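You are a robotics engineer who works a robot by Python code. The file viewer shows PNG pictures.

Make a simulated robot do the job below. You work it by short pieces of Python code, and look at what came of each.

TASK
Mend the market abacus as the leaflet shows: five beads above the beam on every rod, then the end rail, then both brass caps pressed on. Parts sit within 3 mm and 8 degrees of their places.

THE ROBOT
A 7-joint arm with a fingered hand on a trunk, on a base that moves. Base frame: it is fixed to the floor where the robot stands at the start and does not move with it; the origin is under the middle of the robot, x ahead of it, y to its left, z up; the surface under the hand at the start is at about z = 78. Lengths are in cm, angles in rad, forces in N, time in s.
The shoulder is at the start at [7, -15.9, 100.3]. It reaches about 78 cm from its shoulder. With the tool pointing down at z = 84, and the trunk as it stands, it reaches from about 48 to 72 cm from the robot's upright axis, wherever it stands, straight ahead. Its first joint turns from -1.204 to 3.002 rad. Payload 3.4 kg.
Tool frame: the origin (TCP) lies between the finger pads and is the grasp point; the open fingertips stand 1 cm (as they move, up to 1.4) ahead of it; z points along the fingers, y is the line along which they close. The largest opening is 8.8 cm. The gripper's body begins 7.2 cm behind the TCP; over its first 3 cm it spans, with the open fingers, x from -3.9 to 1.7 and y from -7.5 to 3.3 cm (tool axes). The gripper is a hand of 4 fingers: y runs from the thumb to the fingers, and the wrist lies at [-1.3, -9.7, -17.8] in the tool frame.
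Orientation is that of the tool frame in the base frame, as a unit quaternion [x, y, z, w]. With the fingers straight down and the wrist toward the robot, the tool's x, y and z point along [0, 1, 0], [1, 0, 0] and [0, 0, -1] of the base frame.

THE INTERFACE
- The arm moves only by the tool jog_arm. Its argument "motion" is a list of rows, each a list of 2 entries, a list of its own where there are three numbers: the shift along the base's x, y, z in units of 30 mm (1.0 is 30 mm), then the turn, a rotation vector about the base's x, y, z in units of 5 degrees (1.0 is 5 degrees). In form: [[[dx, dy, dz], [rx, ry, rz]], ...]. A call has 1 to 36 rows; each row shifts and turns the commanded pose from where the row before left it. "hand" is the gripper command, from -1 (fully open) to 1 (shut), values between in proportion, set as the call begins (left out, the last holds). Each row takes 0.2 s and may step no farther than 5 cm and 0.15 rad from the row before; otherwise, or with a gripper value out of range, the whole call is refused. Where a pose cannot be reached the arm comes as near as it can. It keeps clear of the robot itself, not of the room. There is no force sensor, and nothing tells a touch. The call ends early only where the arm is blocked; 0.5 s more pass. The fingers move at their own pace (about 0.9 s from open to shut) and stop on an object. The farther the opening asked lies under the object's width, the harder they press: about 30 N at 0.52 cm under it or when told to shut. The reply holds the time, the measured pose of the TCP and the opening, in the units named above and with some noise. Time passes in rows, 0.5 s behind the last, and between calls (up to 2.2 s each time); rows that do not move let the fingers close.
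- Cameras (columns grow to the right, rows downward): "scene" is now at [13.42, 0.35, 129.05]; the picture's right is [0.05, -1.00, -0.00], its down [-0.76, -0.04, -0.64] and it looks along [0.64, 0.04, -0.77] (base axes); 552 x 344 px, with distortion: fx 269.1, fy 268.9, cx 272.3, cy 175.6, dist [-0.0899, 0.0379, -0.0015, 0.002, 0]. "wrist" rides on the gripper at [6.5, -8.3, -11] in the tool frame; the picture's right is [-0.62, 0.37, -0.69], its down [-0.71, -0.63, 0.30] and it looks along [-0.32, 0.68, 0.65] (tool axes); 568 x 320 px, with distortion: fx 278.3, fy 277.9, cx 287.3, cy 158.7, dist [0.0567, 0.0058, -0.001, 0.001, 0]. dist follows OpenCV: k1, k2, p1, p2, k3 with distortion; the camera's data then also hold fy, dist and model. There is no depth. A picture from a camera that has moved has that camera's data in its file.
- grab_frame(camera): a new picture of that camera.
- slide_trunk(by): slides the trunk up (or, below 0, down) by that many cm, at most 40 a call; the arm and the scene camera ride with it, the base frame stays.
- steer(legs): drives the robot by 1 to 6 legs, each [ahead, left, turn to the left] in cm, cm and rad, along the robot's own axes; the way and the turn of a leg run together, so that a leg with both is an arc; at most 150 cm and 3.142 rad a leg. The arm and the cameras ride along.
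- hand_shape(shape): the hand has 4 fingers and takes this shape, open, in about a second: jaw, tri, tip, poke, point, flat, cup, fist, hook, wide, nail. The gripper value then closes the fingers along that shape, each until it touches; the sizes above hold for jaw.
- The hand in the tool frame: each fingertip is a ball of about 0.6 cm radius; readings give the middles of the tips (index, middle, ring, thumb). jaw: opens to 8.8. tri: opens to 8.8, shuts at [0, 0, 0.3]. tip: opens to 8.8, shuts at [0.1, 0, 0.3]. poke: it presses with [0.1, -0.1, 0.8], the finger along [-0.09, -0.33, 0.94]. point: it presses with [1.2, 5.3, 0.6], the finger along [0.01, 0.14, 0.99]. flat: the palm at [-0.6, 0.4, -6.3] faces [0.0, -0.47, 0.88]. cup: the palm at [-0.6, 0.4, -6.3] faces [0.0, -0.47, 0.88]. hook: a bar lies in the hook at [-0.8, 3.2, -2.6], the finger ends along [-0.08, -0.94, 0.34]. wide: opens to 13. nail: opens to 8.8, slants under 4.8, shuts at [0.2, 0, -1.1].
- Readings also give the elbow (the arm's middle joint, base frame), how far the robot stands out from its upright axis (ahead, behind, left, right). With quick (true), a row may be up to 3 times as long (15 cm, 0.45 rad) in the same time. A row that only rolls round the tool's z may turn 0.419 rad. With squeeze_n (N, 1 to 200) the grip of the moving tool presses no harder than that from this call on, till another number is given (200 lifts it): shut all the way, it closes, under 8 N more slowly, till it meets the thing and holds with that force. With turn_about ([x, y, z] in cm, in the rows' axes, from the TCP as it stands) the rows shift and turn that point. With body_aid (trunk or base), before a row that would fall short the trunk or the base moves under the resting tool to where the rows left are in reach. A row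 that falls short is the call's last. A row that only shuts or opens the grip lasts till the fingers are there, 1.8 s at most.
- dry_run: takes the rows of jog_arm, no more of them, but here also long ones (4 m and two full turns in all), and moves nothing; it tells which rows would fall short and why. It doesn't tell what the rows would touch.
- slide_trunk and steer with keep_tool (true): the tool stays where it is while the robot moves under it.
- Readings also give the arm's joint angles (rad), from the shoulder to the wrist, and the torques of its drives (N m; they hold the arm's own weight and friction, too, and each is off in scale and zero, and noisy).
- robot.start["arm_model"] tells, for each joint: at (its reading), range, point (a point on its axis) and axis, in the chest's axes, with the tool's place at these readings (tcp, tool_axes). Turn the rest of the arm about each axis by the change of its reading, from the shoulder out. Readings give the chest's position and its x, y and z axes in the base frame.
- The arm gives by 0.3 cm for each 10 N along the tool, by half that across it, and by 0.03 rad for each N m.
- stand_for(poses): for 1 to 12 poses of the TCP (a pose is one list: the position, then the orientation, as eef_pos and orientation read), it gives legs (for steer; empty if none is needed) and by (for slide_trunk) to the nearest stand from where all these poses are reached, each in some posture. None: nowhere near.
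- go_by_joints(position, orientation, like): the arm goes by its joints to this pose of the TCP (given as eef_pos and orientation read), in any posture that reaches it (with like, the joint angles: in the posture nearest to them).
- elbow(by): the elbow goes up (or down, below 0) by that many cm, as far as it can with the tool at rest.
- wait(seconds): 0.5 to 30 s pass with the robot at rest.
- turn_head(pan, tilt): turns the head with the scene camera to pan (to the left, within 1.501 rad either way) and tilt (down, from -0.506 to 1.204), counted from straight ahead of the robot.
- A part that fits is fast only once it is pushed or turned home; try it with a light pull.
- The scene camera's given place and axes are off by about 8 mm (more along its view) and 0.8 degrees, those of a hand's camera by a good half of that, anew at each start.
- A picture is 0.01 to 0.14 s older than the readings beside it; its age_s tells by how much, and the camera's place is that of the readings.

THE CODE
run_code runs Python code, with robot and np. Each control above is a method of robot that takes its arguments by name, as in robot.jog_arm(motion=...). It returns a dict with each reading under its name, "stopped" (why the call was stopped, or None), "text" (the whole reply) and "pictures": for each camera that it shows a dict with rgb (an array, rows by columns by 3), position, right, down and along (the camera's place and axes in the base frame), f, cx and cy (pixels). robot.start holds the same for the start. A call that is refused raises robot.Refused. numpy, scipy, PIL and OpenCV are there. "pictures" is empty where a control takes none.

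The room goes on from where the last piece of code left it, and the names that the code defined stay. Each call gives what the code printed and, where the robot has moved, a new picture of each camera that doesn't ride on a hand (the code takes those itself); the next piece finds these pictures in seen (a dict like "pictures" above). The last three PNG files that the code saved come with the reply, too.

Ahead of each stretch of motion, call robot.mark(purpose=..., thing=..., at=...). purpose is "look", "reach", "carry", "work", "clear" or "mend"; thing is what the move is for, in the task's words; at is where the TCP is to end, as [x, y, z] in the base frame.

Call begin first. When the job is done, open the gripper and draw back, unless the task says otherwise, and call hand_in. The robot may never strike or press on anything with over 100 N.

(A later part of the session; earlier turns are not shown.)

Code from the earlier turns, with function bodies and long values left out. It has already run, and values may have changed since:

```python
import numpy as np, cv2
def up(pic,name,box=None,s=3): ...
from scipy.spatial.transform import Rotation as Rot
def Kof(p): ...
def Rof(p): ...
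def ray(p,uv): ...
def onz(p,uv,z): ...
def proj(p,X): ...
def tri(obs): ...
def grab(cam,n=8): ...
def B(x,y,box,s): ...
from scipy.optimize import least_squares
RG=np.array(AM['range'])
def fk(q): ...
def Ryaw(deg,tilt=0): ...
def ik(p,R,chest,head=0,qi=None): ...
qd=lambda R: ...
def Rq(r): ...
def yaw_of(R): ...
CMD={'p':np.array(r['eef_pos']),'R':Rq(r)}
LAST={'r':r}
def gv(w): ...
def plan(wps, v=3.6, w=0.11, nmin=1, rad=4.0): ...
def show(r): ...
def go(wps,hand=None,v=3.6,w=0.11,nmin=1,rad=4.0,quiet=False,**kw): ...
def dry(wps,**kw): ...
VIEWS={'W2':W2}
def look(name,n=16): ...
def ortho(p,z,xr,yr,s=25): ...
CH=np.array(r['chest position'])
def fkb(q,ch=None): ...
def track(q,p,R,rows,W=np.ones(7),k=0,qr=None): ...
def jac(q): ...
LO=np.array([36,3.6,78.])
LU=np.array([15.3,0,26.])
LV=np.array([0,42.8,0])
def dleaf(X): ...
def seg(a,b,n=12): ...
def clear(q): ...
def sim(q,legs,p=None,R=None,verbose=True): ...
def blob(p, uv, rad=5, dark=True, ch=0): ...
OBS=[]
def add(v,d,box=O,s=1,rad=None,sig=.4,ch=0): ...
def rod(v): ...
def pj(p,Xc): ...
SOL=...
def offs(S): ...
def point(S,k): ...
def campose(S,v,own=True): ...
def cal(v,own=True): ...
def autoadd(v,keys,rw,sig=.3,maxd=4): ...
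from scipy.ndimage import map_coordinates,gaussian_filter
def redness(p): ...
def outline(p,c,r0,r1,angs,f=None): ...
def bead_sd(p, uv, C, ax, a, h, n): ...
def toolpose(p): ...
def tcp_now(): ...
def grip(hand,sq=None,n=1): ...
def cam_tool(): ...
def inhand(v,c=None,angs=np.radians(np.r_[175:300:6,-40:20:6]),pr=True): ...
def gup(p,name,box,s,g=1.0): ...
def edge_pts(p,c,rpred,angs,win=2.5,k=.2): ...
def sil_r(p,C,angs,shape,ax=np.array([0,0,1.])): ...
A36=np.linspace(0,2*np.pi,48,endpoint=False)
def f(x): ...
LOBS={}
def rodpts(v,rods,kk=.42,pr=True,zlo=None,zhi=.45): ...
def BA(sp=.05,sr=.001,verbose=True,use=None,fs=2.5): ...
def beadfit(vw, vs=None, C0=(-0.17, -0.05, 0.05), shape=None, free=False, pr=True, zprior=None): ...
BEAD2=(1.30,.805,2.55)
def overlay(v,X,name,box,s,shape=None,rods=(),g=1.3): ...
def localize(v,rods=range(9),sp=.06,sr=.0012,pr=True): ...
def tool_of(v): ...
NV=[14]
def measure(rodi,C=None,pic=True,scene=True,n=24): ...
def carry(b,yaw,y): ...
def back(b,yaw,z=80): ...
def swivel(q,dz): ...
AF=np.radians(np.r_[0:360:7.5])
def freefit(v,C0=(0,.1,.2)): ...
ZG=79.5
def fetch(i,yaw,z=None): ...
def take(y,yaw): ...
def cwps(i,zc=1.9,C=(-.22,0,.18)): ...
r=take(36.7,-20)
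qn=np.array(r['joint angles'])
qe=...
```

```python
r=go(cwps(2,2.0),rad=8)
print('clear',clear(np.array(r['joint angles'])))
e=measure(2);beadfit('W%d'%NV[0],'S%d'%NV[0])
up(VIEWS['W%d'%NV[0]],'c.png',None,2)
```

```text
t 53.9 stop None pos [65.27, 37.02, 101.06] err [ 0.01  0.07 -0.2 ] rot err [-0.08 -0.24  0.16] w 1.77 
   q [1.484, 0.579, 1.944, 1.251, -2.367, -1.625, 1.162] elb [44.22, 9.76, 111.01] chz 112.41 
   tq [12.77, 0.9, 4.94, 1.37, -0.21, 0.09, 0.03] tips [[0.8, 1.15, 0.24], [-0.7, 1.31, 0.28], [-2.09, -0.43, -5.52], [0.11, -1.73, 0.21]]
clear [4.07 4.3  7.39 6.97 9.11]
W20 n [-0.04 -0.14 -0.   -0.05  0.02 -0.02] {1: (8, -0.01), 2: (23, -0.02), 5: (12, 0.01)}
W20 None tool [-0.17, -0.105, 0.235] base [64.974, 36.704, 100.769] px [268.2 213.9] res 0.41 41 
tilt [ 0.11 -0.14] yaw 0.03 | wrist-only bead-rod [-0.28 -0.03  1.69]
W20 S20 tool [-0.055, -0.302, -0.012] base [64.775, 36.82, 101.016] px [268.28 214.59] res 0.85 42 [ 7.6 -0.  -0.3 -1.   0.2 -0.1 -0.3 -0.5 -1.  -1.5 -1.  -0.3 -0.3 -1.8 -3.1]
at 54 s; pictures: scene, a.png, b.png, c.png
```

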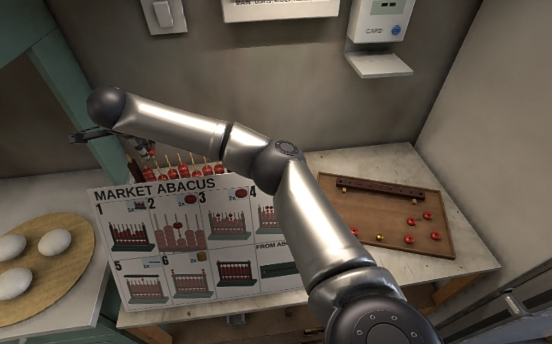

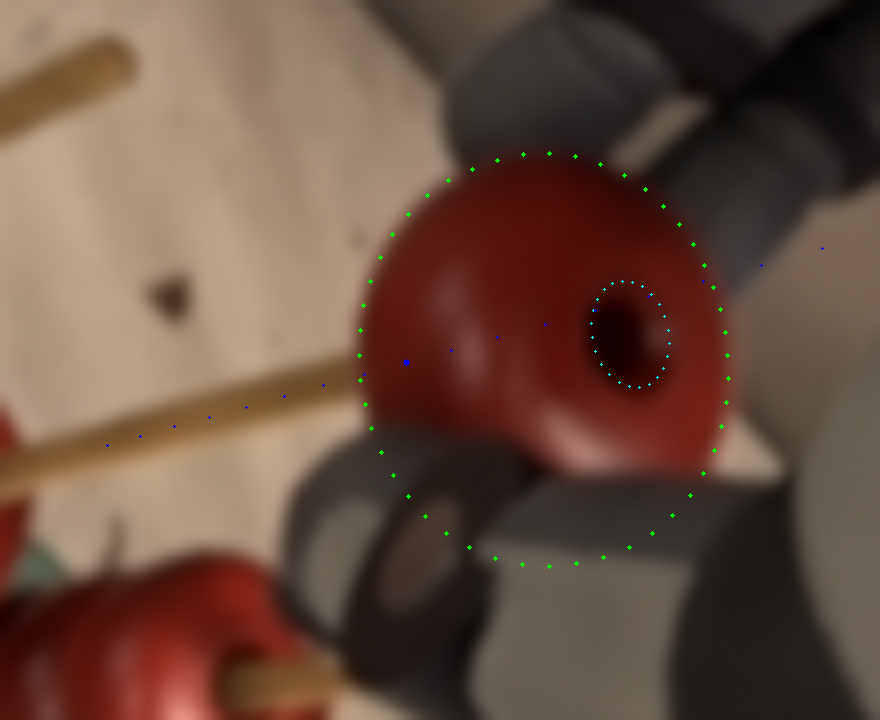

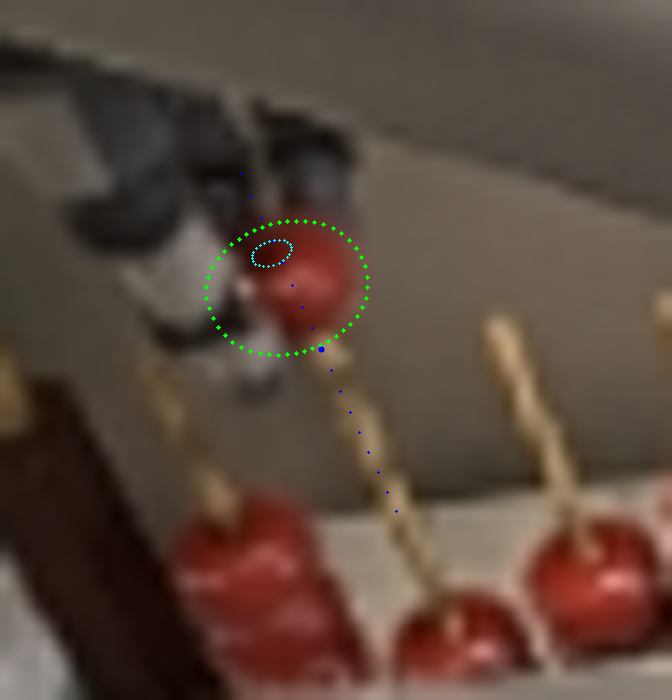

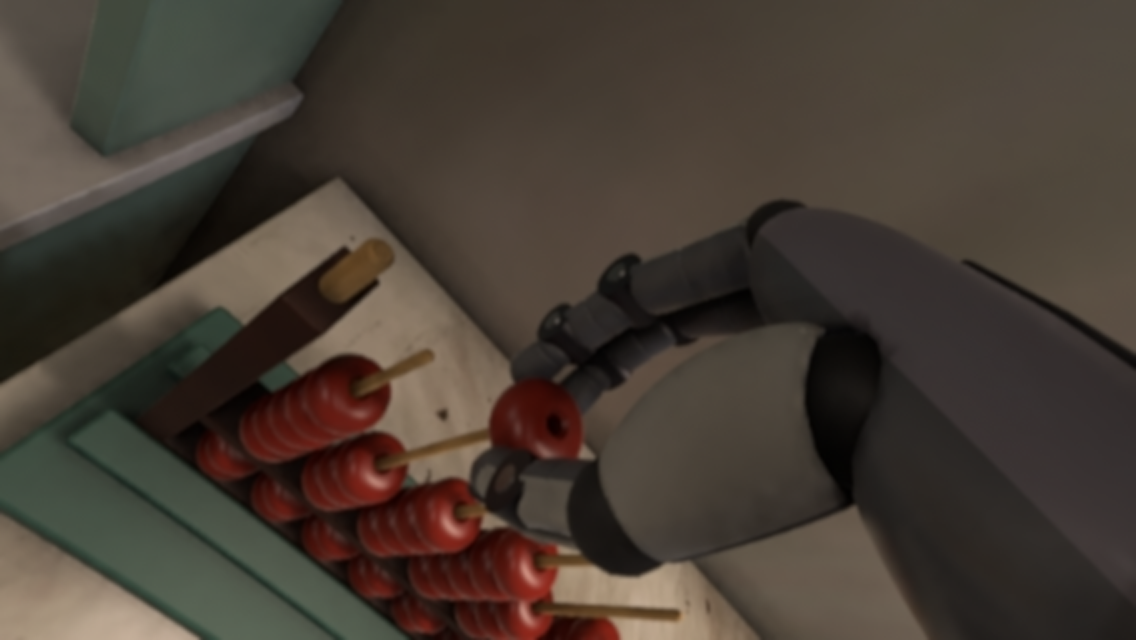

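```python
SOL.setdefault('tz',np.array([78.3]))
_point=point
def point(S,k):
    if k[0]=='k': return np.r_[S[k],S['tz']]
    return _point(S,k)
def handmask(p):
    # pixels of the hand or of red parts
    im=cv2.GaussianBlur(p['rgbf'].astype(np.float32),(0,0),1);return (im[...,0]-im[...,2])<14
def tipobs(v,rods=range(9),pr=False):
    p=cal(v);f=p['rgbf'][...,2]-.42*p['rgbf'][...,0];hm=cv2.dilate((handmask(p)|(redness(p)>25)).astype(np.uint8),np.ones((3,3)))>0;out={}
    OBS[:]=[o for o in OBS if not(o[0]==v and o[1][0]=='r')]
    for i in rods:
        T=point(SOL,'r%d'%i);rr=.16 if 0<i<8 else .3;uv=proj(p,T)[0]
        if not(14<uv[0]<554 and 14<uv[1]<306): continue
        t=proj(p,T+[0,0,.1])[0]-uv;t/=np.linalg.norm(t);n=np.array([-t[1],t[0]]);ep=((proj(p,T+rr*np.c_[np.cos(A36),np.sin(A36),0*A36])-uv)@t).max()
        L=[o[1] for o in LOBS.get(v,[]) if o[0]==i]
        if len(L)<3: continue
        L=np.array(L);lat=np.median([(q-uv)@n for q in L[:6]])
        s=np.arange(ep-7,ep+7,.05);q=uv+lat*n+s[:,None]*t
        if hm[q[:,1].round().astype(int),q[:,0].round().astype(int)].any(): continue
        m=np.mean([map_coordinates(f,[q[:,1]+k*n[1],q[:,0]+k*n[0]],order=1) for k in(-.7,0,.7)],0);g=np.gradient(gaussian_filter(m,12))/.05;j=np.argmax(g)
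        if g[j]<3 or abs(s[j]-ep)>5.5: continue
        OBS.append((v,'r%d'%i,uv+lat*n+(s[j]-ep)*t,.35 if 0<i<8 else .6));out[i]=round(s[j]-ep,2)
    if pr: print(v,'tips',out)
def find_specks(v):
    p=cal(v);g=p['rgbf'].mean(2).astype(np.float32);bg=cv2.medianBlur(g.astype(np.uint8),13).astype(np.float32);d=cv2.GaussianBlur(1-g/np.maximum(bg,1),(0,0),.8)
    mx=cv2.dilate(d,np.ones((9,9)));ys,xs=np.nonzero((d==mx)&(d>.09)&(bg>105));out=[]
    for x,y in zip(xs,ys):
        if not(9<x<558 and 9<y<310): continue
        ring=map_coordinates(g,[y+6.5*np.sin(A36),x+6.5*np.cos(A36)],order=1)
        if ring.min()<.82*np.median(ring): continue
        uv=blob(p,(x,y),4.,ch=1);out.append((uv,d[y,x]))
    return out
def speckobs(v,new=False,tol=3.5):
    p=cal(v);OBS[:]=[o for o in OBS if not(o[0]==v and o[1][0]=='k')];ks=[k for k in SOL if k[0]=='k'];n=0
    P=proj(p,np.array([point(SOL,k) for k in ks])) if ks else np.zeros((0,2))
    for uv,d in find_specks(v):
        dist=np.linalg.norm(P-uv,axis=1) if len(P) else np.array([99])
        if dist.min()<tol: OBS.append((v,ks[dist.argmin()],uv,.25));n+=1
        elif new and dist.min()>7:
            X=onz(p,uv,SOL['tz'][0])[0]
            if 52<X[0]<82 and -5<X[1]<46: k='k%d'%len([k for k in SOL if k[0]=='k']);SOL[k]=X[:2];OBS.append((v,k,uv,.25));n+=1
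    return n
WA=['W2','W3','W12','W13','W14','W15','W16','W17','W20']
for v in WA: tipobs(v,pr=True)
for v in ['W13','W12','W3','W15','W17']: print(v,speckobs(v,True))
for v in ['W14','W16','W20','W2']: print(v,speckobs(v))
from collections import Counter
cnt=Counter(o[1] for o in OBS if o[1][0]=='k');print({k:(SOL[k].round(1).tolist(),c) for k,c in cnt.items()})
import time;t0=time.time()
D=BA();print(time.time()-t0,SOL['tz'])
```

```text
W2 tips {0: np.float64(2.4), 1: np.float64(-0.85), 2: np.float64(-1.0), 3: np.float64(-1.1)}
W3 tips {3: np.float64(0.1), 4: np.float64(-0.95), 5: np.float64(0.05), 6: np.float64(-0.95), 7: np.float64(-0.8), 8: np.float64(1.45)}
W12 tips {2: np.float64(1.2), 3: np.float64(0.7), 4: np.float64(1.95), 5: np.float64(0.45), 6: np.float64(0.15)}
W13 tips {2: np.float64(0.15), 3: np.float64(0.05), 4: np.float64(-0.15)}
W14 tips {2: np.float64(0.1), 3: np.float64(0.05), 4: np.float64(-0.05)}
W15 tips {2: np.float64(0.85), 3: np.float64(0.6), 4: np.float64(0.45)}
W16 tips {2: np.float64(0.6), 3: np.float64(0.25), 4: np.float64(0.3)}
W17 tips {3: np.float64(0.85), 4: np.float64(0.8), 5: np.float64(3.4)}
W20 tips {1: np.float64(-0.15)}
W13 5
W12 8
W3 9
W15 5
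W17 4
W14 4
W16 6
W20 1
W2 0
{'k0': ([80.9, 43.6], 6), 'k1': ([76.9, 35.5], 6), 'k2': ([76.0, 31.1], 7), 'k3': ([79.9, 21.9], 6), 'k4': ([75.8, 20.8], 4), 'k5': ([76.2, 44.9], 1), 'k6': ([79.5, 28.8], 4), 'k7': ([78.3, 24.9], 1), 'k8': ([73.7, -0.2], 2), 'k9': ([57.5, 33.4], 1), 'k10': ([57.0, 32.2], 1), 'k11': ([55.7, 31.7], 1), 'k12': ([55.7, 25.9], 1), 'k13': ([55.6, 22.0], 1)}
cost 234.6 1302
w [0.3762, 0.2648, 0.7979, -0.004, 0.0016, -0.0056] +- [0.037, 0.037, 0.119, 0.002, 0.002, 0.002]
s [0.8015, -0.6647, -0.5585, -0.0019, -0.013, 0.012] +- [0.151, 0.225, 0.128, 0.003, 0.002, 0.002]
ab [65.1654, 30.6991, 99.0635, -0.0239, 1.8127] +- [0.085, 0.052, 0.097, 0.002, 0.073]
rail [60.2178, -24.0731, 81.3538, -0.3894] +- [0.074, 0.083, 0.103, 0.003]
sp [2.9902, 11.7538] +- [0.005, 0.017]
bz [80.2343] +- [0.106]
lean [-0.0011, 0.0009] +- [0.002, 0.001]
S0 rms 0.14 max 0.34 [ 0.08  0.06  0.04  0.02 -0.16  0.05] 
S1 rms 0.33 max 0.96 [ 0.03  0.04  0.01 -0.03 -0.15  0.12] {0: -0.0, 5: -0.17, 6: 0.14, 7: -0.1}
S12 rms 0.39 max 1.05 [ 0.03  0.    0.03  0.13 -0.08 -0.11] {2: -0.26, 3: -0.25, 4: 0.33, 5: 0.12, 6: 0.31, 7: -0.04, 8: -0.28}
S13 rms 0.31 max 0.54 [-0.07 -0.03 -0.   -0.02  0.13 -0.02] {2: -0.1, 3: -0.15, 4: 0.47, 5: 0.17, 6: -0.19, 7: -0.15}
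S14 rms 0.27 max 0.67 [-0.1  -0.03 -0.   -0.03  0.18 -0.  ] {2: -0.11, 3: -0.05, 4: 0.33, 5: 0.13, 6: -0.07, 7: -0.23}
S15 rms 0.33 max 0.61 [-0.07 -0.02 -0.   -0.    0.13 -0.03] {2: -0.19, 3: -0.03, 4: 0.36, 5: 0.14, 7: -0.29}
S16 rms 0.33 max 0.81 [-0.05 -0.   -0.   -0.02  0.07 -0.02] {2: -0.32, 3: 0.03, 4: 0.38, 5: 0.24, 6: -0.18, 7: -0.17}
S17 rms 0.30 max 0.59 [-0.03 -0.02 -0.    0.12  0.09 -0.11] {2: -0.11, 3: -0.3, 4: 0.45, 5: 0.23, 6: 0.03, 8: -0.24}
S20 rms 0.19 max 0.52 [ 0.03  0.    0.    0.07 -0.03 -0.05] {1: -0.07, 2: 0.03, 5: 0.02}
S4 rms 0.41 max 1.31 [ 0.16  0.01 -0.07 -0.06 -0.2   0.19] {2: -0.14, 5: 0.09, 6: -0.12}
W0 rms 0.14 max 0.26 [-0.05 -0.03 -0.05 -0.02  0.11  0.02] 
W1 rms 0.08 max 0.19 [ 0.03  0.01 -0.01  0.04 -0.05 -0.03] 
W12 rms 0.16 max 0.98 [-0.03  0.05 -0.09  0.01 -0.03  0.13] {2: -0.02, 3: -0.02, 4: 0.08, 5: -0.02, 6: 0.02, 7: 0.02}
W13 rms 0.10 max 0.47 [ 0.07 -0.03  0.08  0.08  0.02  0.06] {2: -0.0, 3: 0.01, 4: -0.02, 5: -0.06, 6: 0.05}
W14 rms 0.09 max 0.40 [-0.07  0.04  0.01 -0.06  0.02 -0.07] {2: 0.02, 3: 0.04, 4: 0.04, 5: -0.06, 8: -0.0}
W15 rms 0.08 max 0.34 [ 0.02  0.06 -0.03 -0.03  0.06  0.04] {2: -0.02, 3: 0.01, 4: 0.05, 5: -0.0}
W16 rms 0.08 max 0.46 [-0.05  0.05 -0.01  0.04 -0.01 -0.  ] {2: 0.01, 3: 0.04, 4: 0.01, 5: -0.04}
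W17 rms 0.29 max 2.44 [ 0.    0.08 -0.06  0.03 -0.1  -0.09] {2: -0.02, 3: 0.03, 4: 0.03, 5: -0.03}
W2 rms 0.27 max 1.58 [ 0.03 -0.    0.03  0.01 -0.06  0.01] {0: -0.0, 1: 0.03, 2: 0.11, 3: -0.08}
W20 rms 0.08 max 0.28 [-0.01 -0.18  0.02 -0.03 -0.01 -0.01] {1: -0.01, 2: -0.02, 5: 0.01}
W3 rms 0.12 max 0.54 [ 0.06 -0.13  0.05 -0.1   0.03 -0.03] {1: 0.05, 2: -0.0, 3: 0.02, 4: -0.02, 5: -0.03, 6: -0.03, 7: -0.04, 8: 0.04}
W4 rms 0.14 max 0.42 [-0.04 -0.01 -0.06  0.01  0.11 -0.02] 
W5 rms 0.35 max 1.03 [ 0.   -0.06  0.03  0.01 -0.06 -0.05] 
W6 rms 0.13 max 0.29 [ 0.02 -0.03  0.08 -0.03 -0.04  0.  ] 
W7 rms 0.05 max 0.09 [ 0.02  0.03  0.01  0.01 -0.01  0.02] 
W8 rms 0.08 max 0.22 [-0.01  0.03 -0.    0.01  0.01  0.01] 
10.683170795440674 [78.24]
at 54 s; pictures: none, as the robot has not moved
```

```python
for k in [k for k in SOL if k[0]=='k' and cnt[k]<2]: OBS[:]=[o for o in OBS if o[1]!=k];SOL.pop(k)
OBS[:]=[o for o in OBS if not(o[0]=='W17' and o[1]=='r5')]
def localize(v,rods=range(9),sp=.08,sr=.001,pr=True,extra=()):
    SOL['n'+v]=np.zeros(6)
    RT=np.array([point(SOL,'r%d'%i) for i in range(9)]);upv=np.r_[SOL['lean'],1]
    for it in range(3):
        rodpts(v,rods,pr=False);L=LOBS[v]
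        if it>0: tipobs(v,[i for i in rods if 0<i<8]);speckobs(v)
        ob=[o for o in OBS if o[0]==v]
        if not L and not ob: print('no rods');return
        ii=np.array([o[0] for o in L],int);dr=ray(VIEWS[v],np.array([o[1] for o in L]))@Rof(VIEWS[v]) if L else np.zeros((0,3));sg=np.array([o[2] for o in L])
        X=np.array([point(SOL,o[1]) for o in ob]).reshape(-1,3);U=np.array([o[2] for o in ob]).reshape(-1,2);su=np.array([o[3] for o in ob])
        def f(x,raw=False):
            SOL['n'+v]=x;R,t=campose(SOL,v);n=np.cross(RT[ii]-t,upv);n/=np.linalg.norm(n,axis=1)[:,None];e=((dr@R.T)*n).sum(1)*VIEWS[v]['f']
            e2=pj(VIEWS[v],(X-t)@R)-U
            return (e,e2) if raw else np.r_[e/sg,(e2/su[:,None]).ravel(),x/np.r_[[sp]*3,[sr]*3]]
        r_=least_squares(f,SOL['n'+v],loss='soft_l1',f_scale=2,x_scale=[1,1,1,.05,.05,.05]);e,e2=f(r_.x,True)
    sd=np.sqrt(np.diag(np.linalg.inv(r_.jac.T@r_.jac)))
    if pr: print(v,'n',np.round(r_.x*[1,1,1,100,100,100],2),'sd',sd[:3],{int(i):(int((ii==i).sum()),round(float(e[ii==i].mean()),2)) for i in np.unique(ii)},{o[1]:round(float(np.linalg.norm(q)),1) for o,q in zip(ob,e2)})
SREF='S13';g0=cv2.cvtColor(VIEWS[SREF]['rgb'],cv2.COLOR_RGB2GRAY);pr0=cal(SREF)
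mk=np.zeros_like(g0);mk[188:310,92:270]=255;mk[200:335,0:100]=255;mk[146:180,120:236]=255;mk[0:36,140:190]=255;mk[0:20,220:340]=255;mk[0:78,345:415]=255;mk[140:157,175:200]=0;mk[170:260,400:460]=255
F0=cv2.goodFeaturesToTrack(g0,250,.02,5,mask=mk)
def depth3(uv):
    d=ray(pr0,uv)[0];o=pr0['position'];u,v=uv
    if v<100: t=(81-o[0])/d[0]
    elif v<182 and u<240: t=(65.1-o[0])/d[0]
    elif 92<u<305: n=np.cross(LU,LV);t=((LO-o)@n)/(d@n)
    else: t=(80-o[2])/d[2]
    return o+t*d
X0=np.array([depth3(u) for u in F0[:,0]])
def slocal(v,pr=False):
    g=cv2.cvtColor(VIEWS[v]['rgb'],cv2.COLOR_RGB2GRAY);g=np.clip(g*(np.median(g0[220:300,110:220])/np.median(g[220:300,110:220])),0,255).astype(np.uint8)
    F1,st,er=cv2.calcOpticalFlowPyrLK(g0,g,F0,None,winSize=(11,11),maxLevel=1);ok=(st[:,0]==1)&(er[:,0]<9)
    def f(x):
        SOL['n'+v]=x;R,t=campose(SOL,v);return np.r_[((pj(VIEWS[v],(X0[ok]-t)@R)-F1[ok,0])/.1).ravel(),x/np.r_[[.3]*3,[.005]*3]]
    r_=least_squares(f,np.zeros(6),loss='cauchy',x_scale=[1,1,1,.02,.02,.02]);f(r_.x);LOBS[v]=[]
    if pr: print(v,ok.sum(),np.round(r_.x*[1,1,1,100,100,100],2),'med res %.2f'%(np.median(np.abs(r_.fun))*.1))
def scene_off(s,X,shape=None,angs=np.radians(np.r_[-60:100:8])):
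    # shift of the held thing's outline in the scene picture: across the vertical plane (cm, + = left) and upward
    shape=shape or BEAD2;p=cal(s);d=X-p['position'];l=np.array([-d[1],d[0],0]);l/=np.linalg.norm(l);Z=np.array([0,0,1.]);x=np.zeros(2)
    for it in range(3):
        c,rr=sil_r(p,X+x[0]*l+x[1]*Z,angs,shape);pts,gs=edge_pts(VIEWS[s],c,rr,angs,win=1.5,k=.25);pts=pts[gs>7]
        r_=least_squares(lambda x:bead_sd(p,pts,X+x[0]*l+x[1]*Z,Z,*shape)/.04,x,loss='cauchy');x=r_.x
    return x,l,len(pts),np.median(np.abs(r_.fun))*.04
for k,i in [(13,5),(14,5),(15,5),(16,5),(17,5),(20,2)]:
    w='W%d'%k;s='S%d'%k;localize(w,[j for j in range(9) if not(k==17 and j==5)] if k==17 else range(9))
    if s!=SREF: slocal(s,True)
    C,X=beadfit(w,pr=False);T=point(SOL,'r%d'%i);x,l,n,res=scene_off(s,X)
    print('   tool',C,'bead-rod',X-T,'| scene shift',x,n,round(res,3),'scene lateral from rod %.2f'%((X-T)@l+x[0]))
```

```text
W13 n [ 0.07 -0.03  0.09  0.08  0.04  0.06] sd [0.01 0.01 0.02] {2: (22, -0.02), 3: (15, 0.03), 4: (8, -0.02), 5: (28, -0.06), 6: (3, 0.05)} {'r2': 0.0, 'r3': 0.0, 'r4': 0.2, 'k0': 0.1, 'k1': 0.3, 'k2': 0.1, 'k3': 0.1, 'k4': 0.0}
   tool [-0.23 -0.05  0.13] bead-rod [0.07 0.17 2.31] | scene shift [-0.03 -0.14] 20 0.023 scene lateral from rod 0.11
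W14 n [-0.07  0.04  0.01 -0.08  0.02 -0.05] sd [0.01 0.01 0.02] {2: (23, 0.0), 3: (16, 0.04), 4: (8, 0.03), 5: (24, -0.08), 8: (5, 0.02)} {'r2': 0.0, 'r3': 0.0, 'r4': 0.0, 'k0': 0.1, 'k1': 0.1, 'k2': 0.1, 'k3': 0.1}
S14 250 [-0.08 -0.03 -0.   -0.03  0.12 -0.01] med res 0.01
   tool [-0.26  0.03  0.24] bead-rod [-0.15  0.06  1.21] | scene shift [ 0.07 -0.09] 20 0.037 scene lateral from rod 0.16
W15 n [ 0.02  0.06 -0.03 -0.04  0.07  0.03] sd [0.01 0.01 0.02] {2: (23, -0.03), 3: (16, 0.03), 4: (8, 0.04), 5: (24, -0.03)} {'r2': 0.1, 'r3': 0.0, 'r4': 0.1, 'k0': 0.1, 'k1': 0.3, 'k6': 0.0, 'k2': 0.1, 'k3': 0.2}
S15 248 [-0.09 -0.04 -0.02 -0.01  0.08  0.  ] med res 0.02
   tool [-0.26  0.03  0.24] bead-rod [ 0.06 -0.03  1.01] | scene shift [ 0.02 -0.09] 20 0.049 scene lateral from rod -0.02
W16 n [-0.05  0.05 -0.01  0.03 -0.01 -0.  ] sd [0.01 0.01 0.02] {2: (23, -0.01), 3: (16, 0.03), 4: (8, 0.01), 5: (21, -0.04)} {'r2': 0.1, 'r3': 0.1, 'r4': 0.0, 'k0': 0.1, 'k1': 0.1, 'k6': 0.1, 'k2': 0.1, 'k3': 0.0, 'k4': 0.0}
S16 247 [-0.09 -0.05 -0.02 -0.01  0.08  0.01] med res 0.03
   tool [-0.27  0.02  0.22] bead-rod [ 0.12 -0.05  0.37] | scene shift [ 0.03 -0.1 ] 19 0.031 scene lateral from rod -0.05
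W17 n [ 0.01  0.08 -0.04 -0.   -0.08 -0.04] sd [0.01 0.01 0.02] {2: (24, -0.01), 3: (16, 0.03), 4: (8, -0.01)} {'r3': 0.1, 'r4': 0.1, 'k0': 0.2, 'k1': 0.0, 'k6': 0.0, 'k2': 0.0}
S17 237 [-0.08 -0.06 -0.01  0.    0.1   0.01] med res 0.03
   tool [-0.3  -0.    0.15] bead-rod [ 0.02  0.   -1.26] | scene shift [-0.01 -0.1 ] 19 0.035 scene lateral from rod -0.01
W20 n [-0.   -0.18  0.01 -0.01 -0.01 -0.02] sd [0.02 0.01 0.03] {0: (3, -0.03), 1: (8, 0.03), 2: (23, -0.02), 5: (12, -0.01)} {'r1': 0.0, 'k2': 0.1}
S20 180 [-0.05 -0.    0.01 -0.06  0.16 -0.03] med res 0.04
   tool [-0.18 -0.1   0.25] bead-rod [-0.29 -0.03  1.71] | scene shift [ 0.19 -0.05] 20 0.023 scene lateral from rod 0.28
at 54 s; pictures: none, as the robot has not moved
```

```python
HOLD=dict(tips=[],s=[])
def circ(t):
    a,b,c=np.array(t)[[0,1,3],:2];A=2*np.array([a-b,a-c]);return np.linalg.solve(A,[a@a-b@b,a@a-c@c])
def measure(rodi,pic=True,new=False,skip=()):
    if new: HOLD.update(tips=[],s=[])
    NV[0]+=1;w='W%d'%NV[0];s='S%d'%NV[0];look(w,24);VIEWS[s]=grab('scene',4)
    return analyse(w,s,rodi,pic,skip)
def analyse(w,s,rodi,pic=True,skip=()):
    localize(w,[j for j in range(9) if j not in skip]);slocal(s)
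    T=point(SOL,'r%d'%rodi);Cw,Xw=beadfit(w,pr=False);t,R=tool_of(w);o=cam_tool()['position'];L=np.linalg.norm(Cw-o);d=(Cw-o)/L
    HOLD['tips'].append(VIEWS[w]['r']['fingertips']);cc=circ(np.mean(HOLD['tips'],0))+[-.03,-.01]
    Lc=L+((cc-Cw[:2])@d[:2])/(d[:2]@d[:2])
    x,l,n,res=scene_off(s,Xw);Ls=L+(x[0]-.01)/((R@d)@l) if n>=12 else np.nan
    HOLD['s'].append((L,Ls));Lm,Lsm=np.nanmean(HOLD['s'],0) if np.isfinite(np.array(HOLD['s'])[:,1]).any() else (np.mean([h[0] for h in HOLD['s']]),Lc)
    Lf=np.average([Lm,Lc,Lsm],weights=[1/.14**2,1/.12**2,1/.11**2]);C=o+d*Lf;Xb=t+R@C
    print('   depth size %.2f tips %.2f scene %.2f -> %.2f'%(L,Lc,Ls,Lf),'C',C,'px',proj(cam_tool(),C)[0],'BEAD-ROD',Xb-T)
    if pic:
        overlay(w,Xb,'a.png',(200,170,310,260),7,rods=[rodi])
        u=proj(cal(s),T)[0].astype(int);overlay(s,Xb,'b.png',(u[0]-22,u[1]-24,u[0]+26,u[1]+26),12,rods=[rodi])
    HOLD['px']=proj(cam_tool(),C)[0]
    return Xb-T
HOLD['tips'].append(VIEWS['W19']['r']['fingertips'])
e=analyse('W20','S20',2,False)
r=go([(CMD['p']-e+[0,0,1.12],Ryaw(0))],v=.6)
e=measure(2)
```

```text
W20 n [-0.   -0.18  0.01 -0.01 -0.01 -0.02] sd [0.02 0.01 0.03] {0: (3, -0.03), 1: (8, 0.03), 2: (23, -0.02), 5: (12, -0.01)} {'r1': 0.0, 'k2': 0.1}
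   depth size 14.73 tips 14.57 scene 14.43 -> 14.55 C [-0.1  -0.19  0.11] px [268.2  213.92] BEAD-ROD [-0.38  0.05  1.84]
t 54.8 stop None pos [65.54, 37.1, 100.5] err [-0.1   0.2  -0.04] rot err [-0.16 -0.16  0.  ] w 1.77 
   q [1.478, 0.576, 1.939, 1.237, -2.368, -1.607, 1.159] elb [44.22, 9.71, 111.11] chz 112.41 
   tq [12.95, -0.01, 5.09, 1.19, -0.29, 0.27, 0.02] tips [[0.8, 1.15, 0.24], [-0.7, 1.31, 0.28], [-2.09, -0.43, -5.52], [-0.03, -1.83, 0.2]]
W21 n [-0.   -0.02 -0.06  0.02  0.02 -0.04] sd [0.02 0.01 0.03] {0: (3, -0.06), 1: (8, 0.06), 2: (18, 0.03), 5: (9, -0.04)} {'r1': 0.1, 'k2': 0.1}
   depth size 14.71 tips 14.56 scene 14.57 -> 14.58 C [-0.12 -0.18  0.13] px [268.23 213.98] BEAD-ROD [-0.06  0.04  1.3 ]
at 55 s; pictures: scene, a.png, b.png
```

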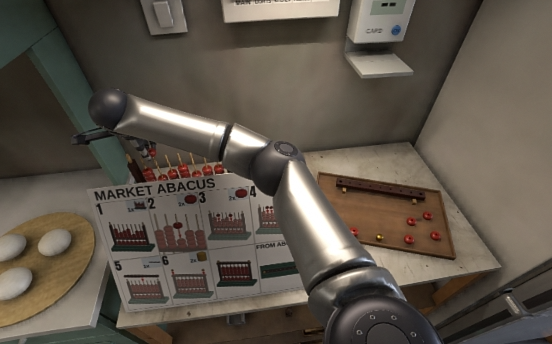

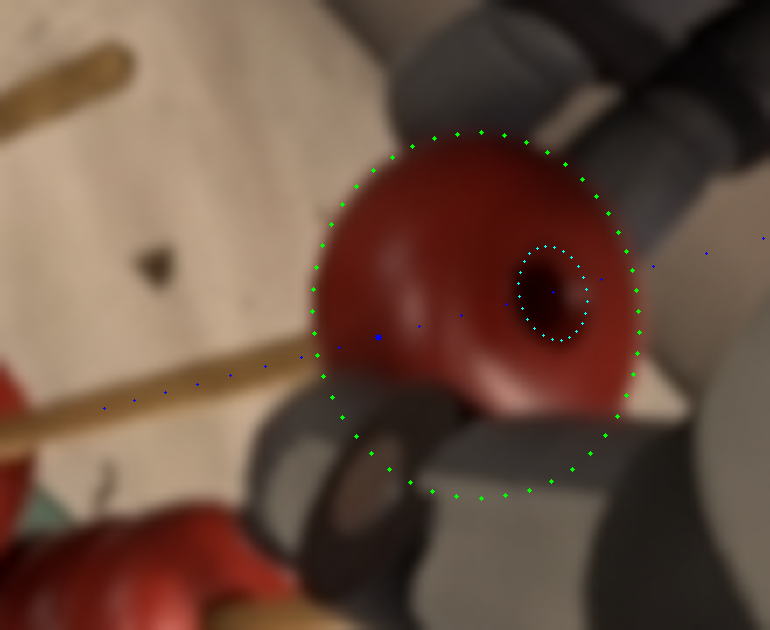

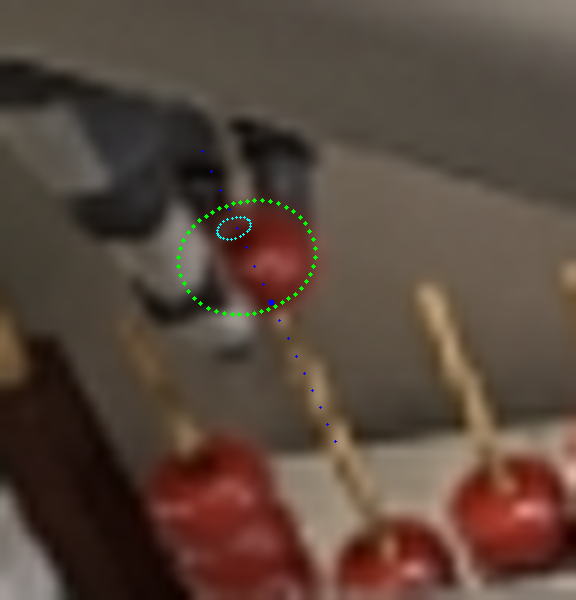

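```python
def thread(rodi,e,gain=.6):
    px0=HOLD['px'].copy()
    r=go([(CMD['p']+[-gain*e[0],-gain*e[1],-.25],Ryaw(0)),(CMD['p']+[-gain*e[0],-gain*e[1],.35-e[2]],Ryaw(0))],v=.35,rad=.1)
    e=measure(rodi,pic=False);sh=np.linalg.norm(HOLD['px']-px0);print('shift px %.1f'%sh)
    if sh>2.0 or e[2]>.62: measure(rodi);return False
    r=go([(CMD['p']+[-.7*e[0],-.7*e[1],-1.25-e[2]],Ryaw(0))],v=.6)
    e=measure(rodi,skip=(rodi,));print('shift px %.1f'%np.linalg.norm(HOLD['px']-px0));return True
ok=thread(2,e);print(ok,clear(np.array(LAST['r']['joint angles'])))
```

```text
t 56.0 stop None pos [65.47, 37.04, 99.68] err [-0.2   0.16  0.09] rot err [-0.16 -0.16  0.  ] w 1.77 
   q [1.466, 0.581, 1.929, 1.243, -2.37, -1.592, 1.171] elb [44.29, 9.53, 110.84] chz 112.41 
   tq [13.46, -0.06, 5.08, 1.2, -0.24, 0.15, 0.0] tips [[0.8, 1.15, 0.24], [-0.7, 1.31, 0.28], [-2.09, -0.43, -5.52], [0.01, -1.72, 0.19]]
W22 n [-0.02 -0.09 -0.05 -0.05 -0.   -0.03] sd [0.02 0.01 0.03] {0: (4, -0.05), 1: (8, 0.08), 2: (18, -0.04)} {'r1': 0.2, 'k2': 0.2}
   depth size 14.74 tips 14.53 scene 14.43 -> 14.56 C [-0.16 -0.19  0.09] px [269.12 214.6 ] BEAD-ROD [-0.02 -0.01  0.44]
shift px 1.1
t 57.4 stop None pos [65.56, 36.96, 98.17] err [-0.13  0.07  0.27] rot err [ 0.   -0.16 -0.  ] w 1.79 
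   q [1.442, 0.593, 1.911, 1.257, -2.374, -1.566, 1.192] elb [44.06, 9.04, 110.25] chz 112.41 
   tq [12.96, 0.46, 5.16, 1.42, -0.34, 0.21, 0.03] tips [[0.66, 1.24, 0.23], [-0.7, 1.31, 0.28], [-2.09, -0.43, -5.52], [0.16, -1.65, 0.21]]
W23 n [ 0.09 -0.1  -0.14 -0.02  0.04 -0.04] sd [0.02 0.01 0.04] {0: (3, -0.09), 1: (8, 0.08)} {'r1': 0.1, 'k2': 0.2}
   depth size 14.71 tips 14.56 scene 14.46 -> 14.57 C [-0.11 -0.16  0.11] px [268.6  213.52] BEAD-ROD [ 0.11 -0.12 -1.28]
shift px 0.6
True [3.31 2.77 5.8  4.89 8.72]
at 57 s; pictures: scene, a.png, b.png
```

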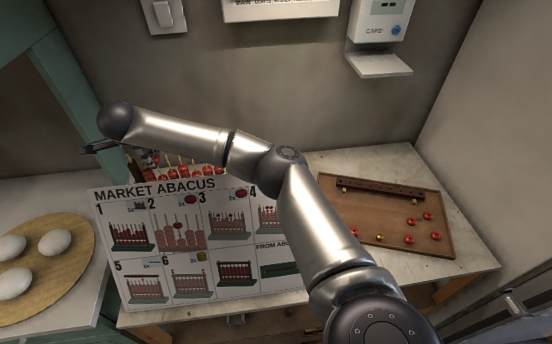

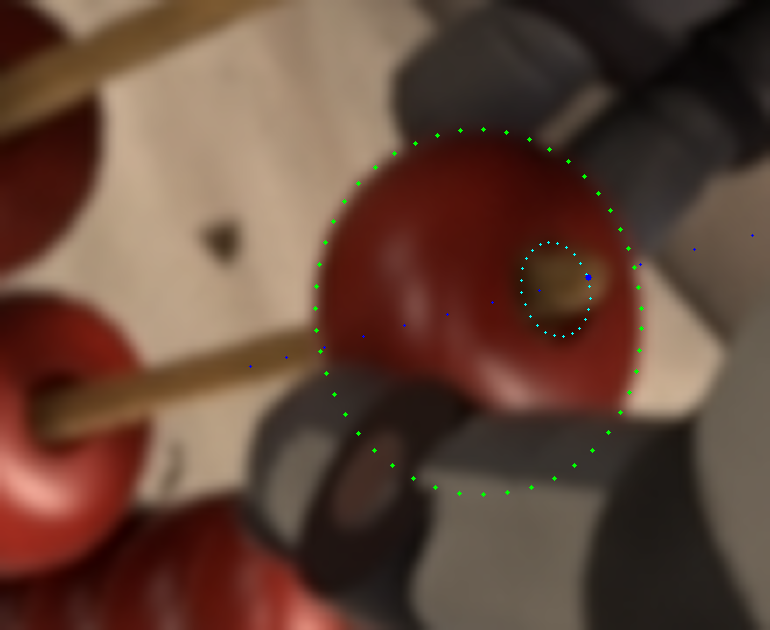

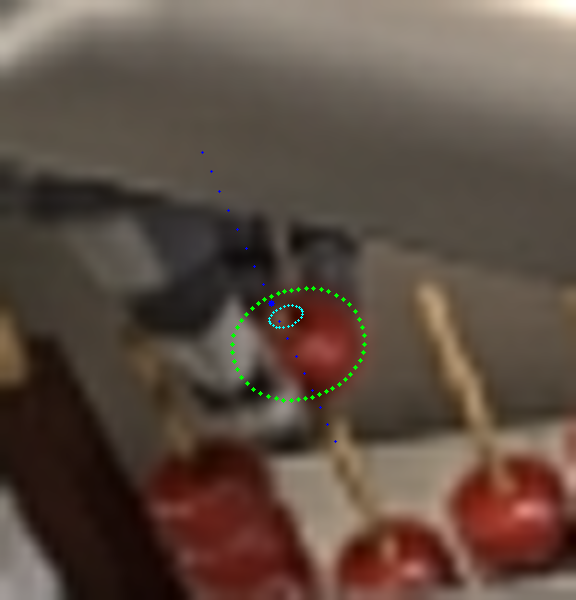

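```python
def release_fetch(i,yaw,z=None,op=3.8):
    robot.mark(purpose='clear',thing='bead on its rod',at=(CMD['p']+[0,0,6]).tolist())
    r=grip(gv(op));p=CMD['p']
    b=SOL['b%d'%i]-.05*Ryaw(yaw)[:2,1];z=ZG if z is None else z
    wps=[((p[0],p[1],101.5),Ryaw(0)),((p[0],p[1]-2,105),Ryaw(0))]+back(b,yaw,z)
    wps=wps[:-1]+[((b[0],b[1],84.5),Ryaw(yaw)),wps[-1]]
    sim(np.array(LAST['r']['joint angles']),[wps])
    robot.mark(purpose='reach',thing='next bead',at=[b[0],b[1],z])
    r=go(wps,rad=8);NV[0]+=1;v='W%d'%NV[0];look(v,16);freefit(v);up(VIEWS[v],'a.png',(180,110,380,310),4);return r
r=release_fetch(4,-20)
up(grab('scene'),'b.png',(110,130,250,200),7)
```

```text
t 58.7 stop None pos [65.56, 36.96, 98.16] err [-0.13  0.07  0.26] rot err [ 0.   -0.16 -0.  ] w 3.74 
   q [1.442, 0.595, 1.911, 1.257, -2.374, -1.566, 1.192] elb [44.06, 9.04, 110.25] chz 112.41 
   tq [13.39, 0.3, 5.19, 1.06, -0.27, 0.15, -0.02] tips [[0.67, 2.54, 0.33], [-0.74, 2.53, 0.24], [-2.09, -0.54, -4.74], [-0.03, -2.59, 0.33]]
  -> [ 48.28 -28.57  79.5 ] -20 q [ 1.63  2.45  1.09  1.73 -2.06 -0.55  0.56] elb [ 12.43 -22.52 109.74] clr [3.68 3.4  6.78 5.95 8.41] lim 0.06 err 0.00 dq 0.12
t 64.6 stop None pos [47.96, -28.66, 79.66] err [-0.32 -0.09  0.16] rot err [ 0.13 -0.19  0.05] w 3.79 
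   q [1.511, 2.423, 1.091, 1.744, -2.047, -0.461, 0.639] elb [13.14, -22.63, 111.87] chz 112.19 
   tq [-4.18, 0.11, 4.57, 0.3, 0.11, 0.12, 0.01] tips [[0.67, 2.54, 0.33], [-0.74, 2.53, 0.24], [-2.03, -0.57, -4.61], [-0.03, -2.59, 0.33]]
W24 size fit [ 0.44 -0.04 -0.23] | by height [0.34 0.39 0.05] tcp z 79.65
at 65 s; pictures: scene, a.png, b.png
```

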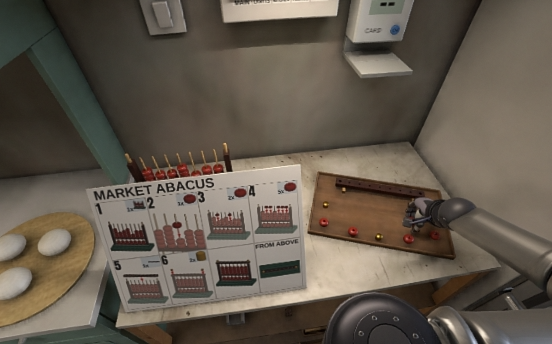

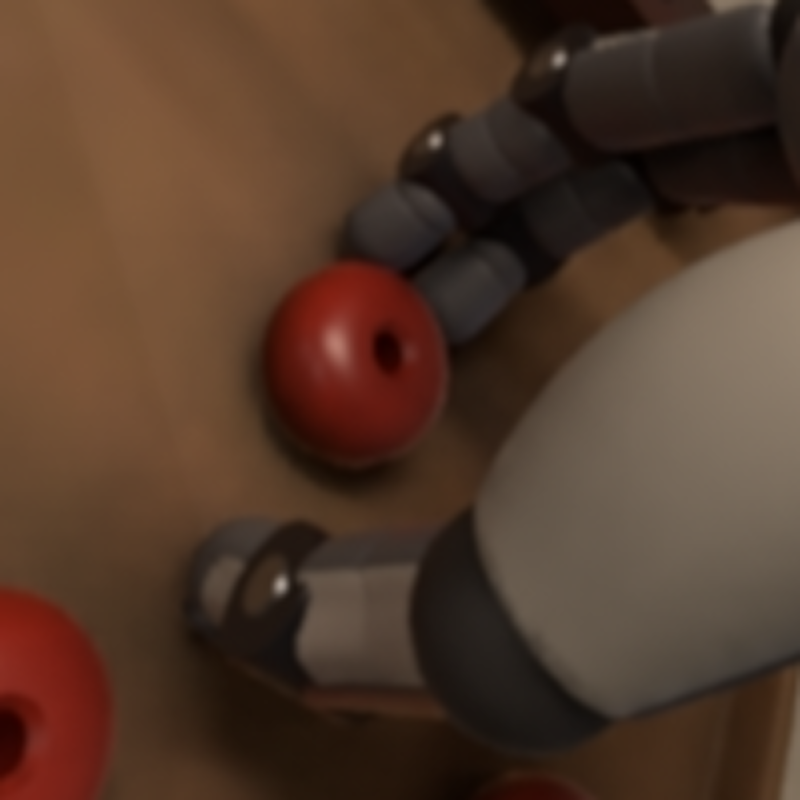

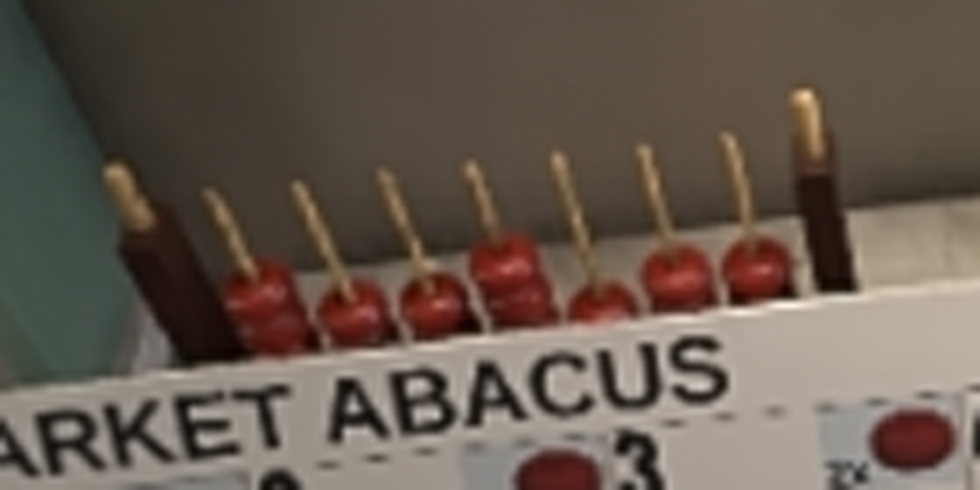

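```python
def centre(v=None,tol=.2):
    v=v or 'W%d'%NV[0];C,H=freefit(v);t,R=tool_of(v)
    d=R@np.array([H[0]-.1,H[1]-.05,0]);dz=79.54-t[2]
    if abs(H[0]-.1)>tol or abs(H[1]-.05)>tol+.1 or abs(dz)>.13:
        return go([(CMD['p']+[d[0],d[1],dz],CMD['R'])],v=.6)
centre()
r=take(27.7,-20)
qn=np.array(r['joint angles']);sim(qn,[cwps(5)+[((65,27.7,98),Ryaw(0))]])
```

```text
W24 size fit [ 0.44 -0.04 -0.23] | by height [0.34 0.39 0.05] tcp z 79.65
t 65.3 stop None pos [48.12, -28.62, 79.49] err [-0.56 -0.15  0.1 ] rot err [ 0.16 -0.03  0.21] w 3.91 
   q [1.513, 2.409, 1.089, 1.733, -2.042, -0.466, 0.639] elb [13.57, -22.66, 111.83] chz 112.28 
   tq [-3.68, -0.94, 3.63, 0.64, 0.25, 0.25, 0.04] tips [[0.67, 2.54, 0.33], [-0.74, 2.53, 0.24], [-2.03, -0.57, -4.61], [-0.1, -2.73, 0.16]]
t 66.2 stop None pos [48.21, -28.53, 79.74] err [-0.47 -0.06  0.35] rot err [ 0.23 -0.12  0.21] w 2.65 
   q [1.513, 2.407, 1.091, 1.733, -2.039, -0.466, 0.639] elb [13.55, -22.3, 111.94] chz 112.28 
   tq [-4.7, -0.16, 3.74, 0.31, 0.12, 0.15, -0.05] tips [[0.62, 1.56, 0.28], [-0.72, 1.56, 0.25], [-2.03, -0.57, -4.61], [-0.11, -2.46, 0.32]]
t 68.5 stop None pos [48.74, -28.57, 82.31] err [-0.04 -0.1  -0.08] rot err [ 0.13 -0.19  0.21] w 1.58 
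   q [1.45, 2.428, 1.187, 1.775, -1.969, -0.508, 0.607] elb [13.07, -22.57, 113.63] chz 112.25 
   tq [-3.7, 1.02, 5.56, -0.27, -0.06, 0.36, 0.0] tips [[0.68, 1.06, 0.29], [-0.81, 0.93, 0.29], [-2.12, -0.41, -5.53], [-0.1, -2.04, 0.24]]
W25 None tool [0.436, -0.886, -0.45] base [47.884, -27.898, 82.809] px [262.52 215.71] res 0.48 19 
  -> [65.  27.7 98. ] 0 q [ 1.19  0.85  2.23  1.58 -2.45 -1.66  1.1 ] elb [ 43.7    1.17 106.34] clr [2.11 0.29 5.43 4.56 8.33] lim 0.1 err 0.00 dq 0.14
at 69 s; pictures: scene, a.png
```

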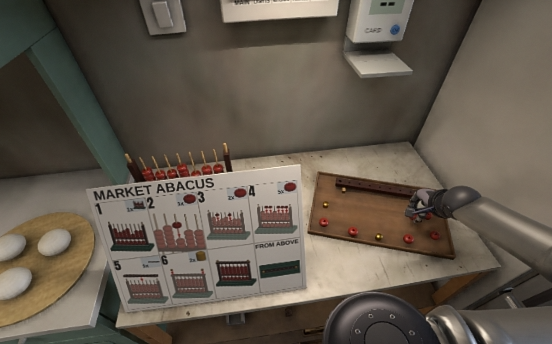

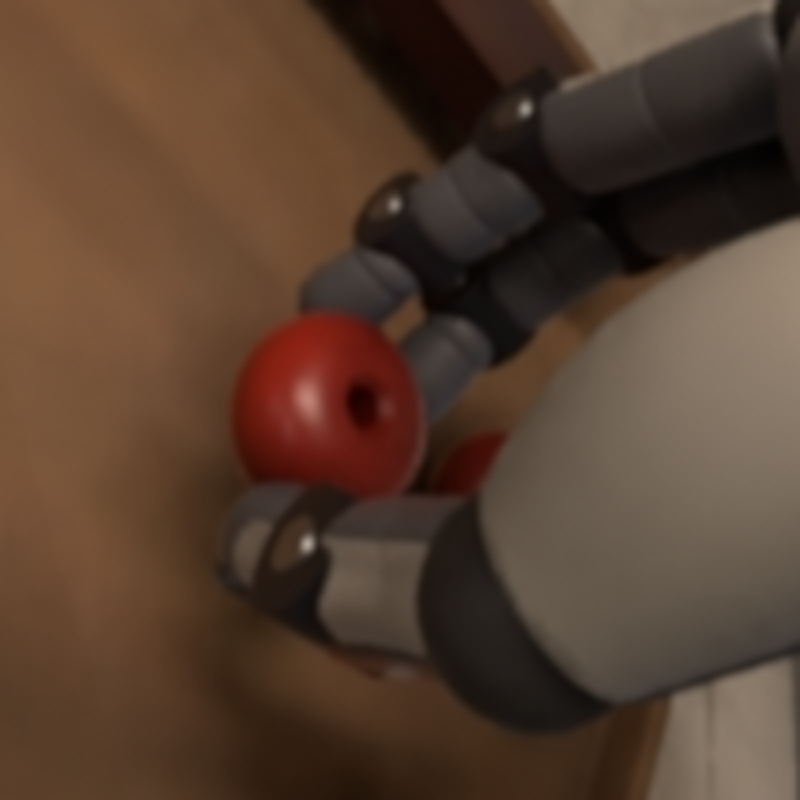

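```python
def track(q,p,R,rows,soft=2.42):
    out=[];q=np.array(q,float)
    for dp,dr in rows:
        p=p+np.array(dp)*3;R=Rot.from_rotvec(np.radians(5)*np.array(dr)).as_matrix()@R
        for it in range(5):
            P,RR,_=fkb(q);e=np.r_[p-P,Rot.from_matrix(R@RR.T).as_rotvec()];J=jac(q);dq=np.linalg.pinv(J)@e
            ex=q[1]+dq[1]-soft
            if ex>0 and it<3:
                n=np.linalg.svd(J)[2][-1];dq=dq-n*np.clip(ex*n[1]/(n[1]**2+.02)*.25,-.06,.06)
            q=np.clip(q+dq,RG[:,0],RG[:,1])
        out.append(q.copy())
    return np.array(out)
def retrunk(q,dz):
    global CH
    P,R,_=fkb(q);q=q.copy()
    for k in range(10):
        CH=CH+[0,0,dz/10];q=track(q,P,R,[[[0,0,0],[0,0,0]]])[-1]
    return q
CH0=np.array(r['chest position']);CH=CH0.copy()
def cw(b,yaw,i):
    T=point(SOL,'r%d'%i);return [((b[0]+1,b[1]+.5,92),Ryaw(yaw*.85)),((62.5,-4,104),Ryaw(yaw*.3)),((65,14,105),Ryaw(0)),((T[0],T[1]-.5,104),Ryaw(0)),((T[0],T[1],98),Ryaw(0))]
for dz in [0,9]:
    CH=CH0.copy();q=retrunk(qn,dz) if dz else qn;print('trunk',dz,q)
    legs=[cw(CMD['p'],-20,5)]
    for i,yaw,j in [(5,-20,2),(0,18,3),(1,45,5),(6,-85,6),(7,-85,7)]:
        b=SOL['b%d'%i];legs+=[[(legs[-1][-1][0]+np.array([0,0,7]),Ryaw(0))]+back(b,yaw),cw(b,yaw,j)]
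    sim(q,legs)
CH=CH0.copy()
```

```text
trunk 0 [ 1.45  2.43  1.19  1.77 -1.97 -0.51  0.61]
  -> [65.09 27.71 98.  ] 0 q [ 1.12  0.8   2.34  1.57 -2.52 -1.7   1.05] elb [ 43.48   1.92 104.9 ] clr [ 1.39 -0.62  5.5   4.63  8.34] lim 0.0 err 0.00 dq 0.18
  -> [ 49.23 -34.14  80.  ] -20 q [ 1.39  2.29  1.08  1.48 -1.54 -0.33  0.23] elb [ 16.82 -23.03 113.88] clr [1.46 0.07 6.38 5.64 8.38] lim 0.0 err 0.00 dq 0.17
  -> [65.31 36.68 98.  ] 0 q [ 1.26  0.51  2.24  1.26 -2.62 -1.67  1.06] elb [ 43.41  10.51 106.14] clr [ 1.88 -0.03  5.68  4.79  8.12] lim 0.0 err 0.00 dq 0.21
  -> [52.34 -4.66 80.  ] 18 q [ 1.09  2.04  1.34  2.09 -2.43 -0.37  1.  ] elb [ 24.66 -21.56 116.38] clr [2.08 0.79 4.6  1.96 6.19] lim 0.0 err 0.00 dq 0.19
  -> [65.24 33.69 98.  ] 0 q [ 1.21  0.61  2.27  1.38 -2.59 -1.69  1.06] elb [ 43.7    7.58 105.54] clr [ 1.33 -0.42  4.57  2.02  6.16] lim 0.0 err 0.00 dq 0.23
  -> [ 48.16 -11.51  80.  ] 45 q [ 1.5   2.29  1.11  1.89 -1.1  -0.57 -0.95] elb [ 16.89 -23.08 112.21] clr [1.56 0.37 6.5  5.75 8.43] lim 0.0 err 0.00 dq 0.19
  -> [65.09 27.71 98.  ] 0 q [ 1.12  0.8   2.34  1.57 -2.51 -1.7   1.05] elb [ 43.48   1.9  104.93] clr [ 1.41 -0.6   5.5   4.63  7.76] lim 0.0 err 0.00 dq 0.23
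  -> [ 43.27 -25.18  80.  ] -85 q [ 1.05  2.18  1.27  2.02 -2.27 -1.15  2.32] elb [ 21.2  -22.01 118.35] clr [1.47 0.08 6.37 5.63 8.32] lim 0.0 err 0.00 dq 0.14
  -> [65.02 24.72 98.  ] 0 q [ 1.07  0.89  2.38  1.65 -2.47 -1.69  1.04] elb [ 43.01  -0.89 104.94] clr [ 2.84 -0.37  5.45  4.58  8.31] lim 0.0 err 0.00 dq 0.14
  -> [ 42.96 -32.81  80.  ] -85 q [ 1.22  2.26  1.16  1.8  -2.25 -1.03  2.05] elb [ 18.29 -22.69 116.57] clr [2.68 0.27 6.31 5.58 8.31] lim 0.0 err 0.00 dq 0.14
  -> [64.95 21.73 98.  ] 0 q [ 1.02  0.99  2.42  1.71 -2.42 -1.67  1.03] elb [ 42.31  -3.69 105.24] clr [4.89 0.15 5.39 4.52 8.32] lim 0.0 err 0.00 dq 0.14
trunk 9 [ 1.7   2.34  0.87  1.59 -2.2  -0.39  0.72]
  -> [65.09 27.71 98.  ] 0 q [ 1.38  0.93  1.66  1.56 -2.32 -1.34  1.36] elb [ 43.88  -0.48 117.89] clr [10.27  7.36  5.5   4.63  8.34] lim 0.2 err 0.00 dq 0.12
  -> [ 49.23 -34.14  80.  ] -20 q [ 1.78  2.22  0.73  1.26 -1.6  -0.25  0.15] elb [ 18.67 -22.49 115.96] clr [10.68  8.54  6.38  5.64  8.38] lim 0.23 err 0.00 dq 0.14
  -> [65.31 36.68 98.  ] 0 q [ 1.34  0.61  1.78  1.24 -2.4  -1.39  1.31] elb [ 43.96   8.47 116.18] clr [8.22 6.69 5.67 4.79 8.34] lim 0.24 err 0.00 dq 0.14
  -> [52.34 -4.66 80.  ] 18 q [ 1.57  1.89  0.73  1.88 -2.86 -0.33  1.32] elb [ 27.27 -20.85 119.11] clr [8.65 7.62 4.6  1.94 6.19] lim 0.0 err 0.03 dq 0.19
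  -> [65.24 33.69 98.  ] 0 q [ 1.22  0.69  1.94  1.37 -2.47 -1.44  1.27] elb [ 43.76   5.57 114.32] clr [6.78 5.43 4.57 2.02 6.16] lim 0.07 err 0.00 dq 0.19
  -> [ 48.16 -11.51  80.  ] 45 q [ 1.75  2.18  0.72  1.68 -1.   -0.43 -1.17] elb [ 19.85 -22.49 116.57] clr [7.15 6.25 6.5  5.75 8.43] lim 0.32 err 0.00 dq 0.26
  -> [65.09 27.71 98.  ] 0 q [ 0.91  0.79  2.35  1.56 -2.63 -1.54  1.11] elb [ 41.91   1.04 109.87] clr [5.36 2.7  5.5  4.63 8.4 ] lim 0.0 err 0.00 dq 0.25
  -> [ 43.27 -25.18  80.  ] -85 q [ 0.65  1.85  1.3   1.81 -2.33 -0.89  2.69] elb [ 30.12 -19.33 124.74] clr [5.41 3.36 6.37 5.63 8.32] lim 0.0 err 0.00 dq 0.15
  -> [65.02 24.72 98.  ] 0 q [ 0.86  0.88  2.39  1.63 -2.58 -1.52  1.1 ] elb [ 41.45  -1.81 110.21] clr [6.84 3.11 5.45 4.58 8.31] lim 0.0 err 0.00 dq 0.15
  -> [ 42.96 -32.81  80.  ] -85 q [ 0.79  1.87  1.09  1.59 -2.27 -0.68  2.52] elb [ 28.87 -20.03 124.4 ] clr [6.85 3.74 6.31 5.58 8.31] lim 0.0 err 0.00 dq 0.15
  -> [64.95 21.73 98.  ] 0 q [ 0.79  0.98  2.42  1.7  -2.53 -1.49  1.1 ] elb [ 40.79  -4.6  110.83] clr [8.98 3.78 5.39 4.52 8.32] lim 0.0 err 0.00 dq 0.15
at 69 s; pictures: none, as the robot has not moved
```

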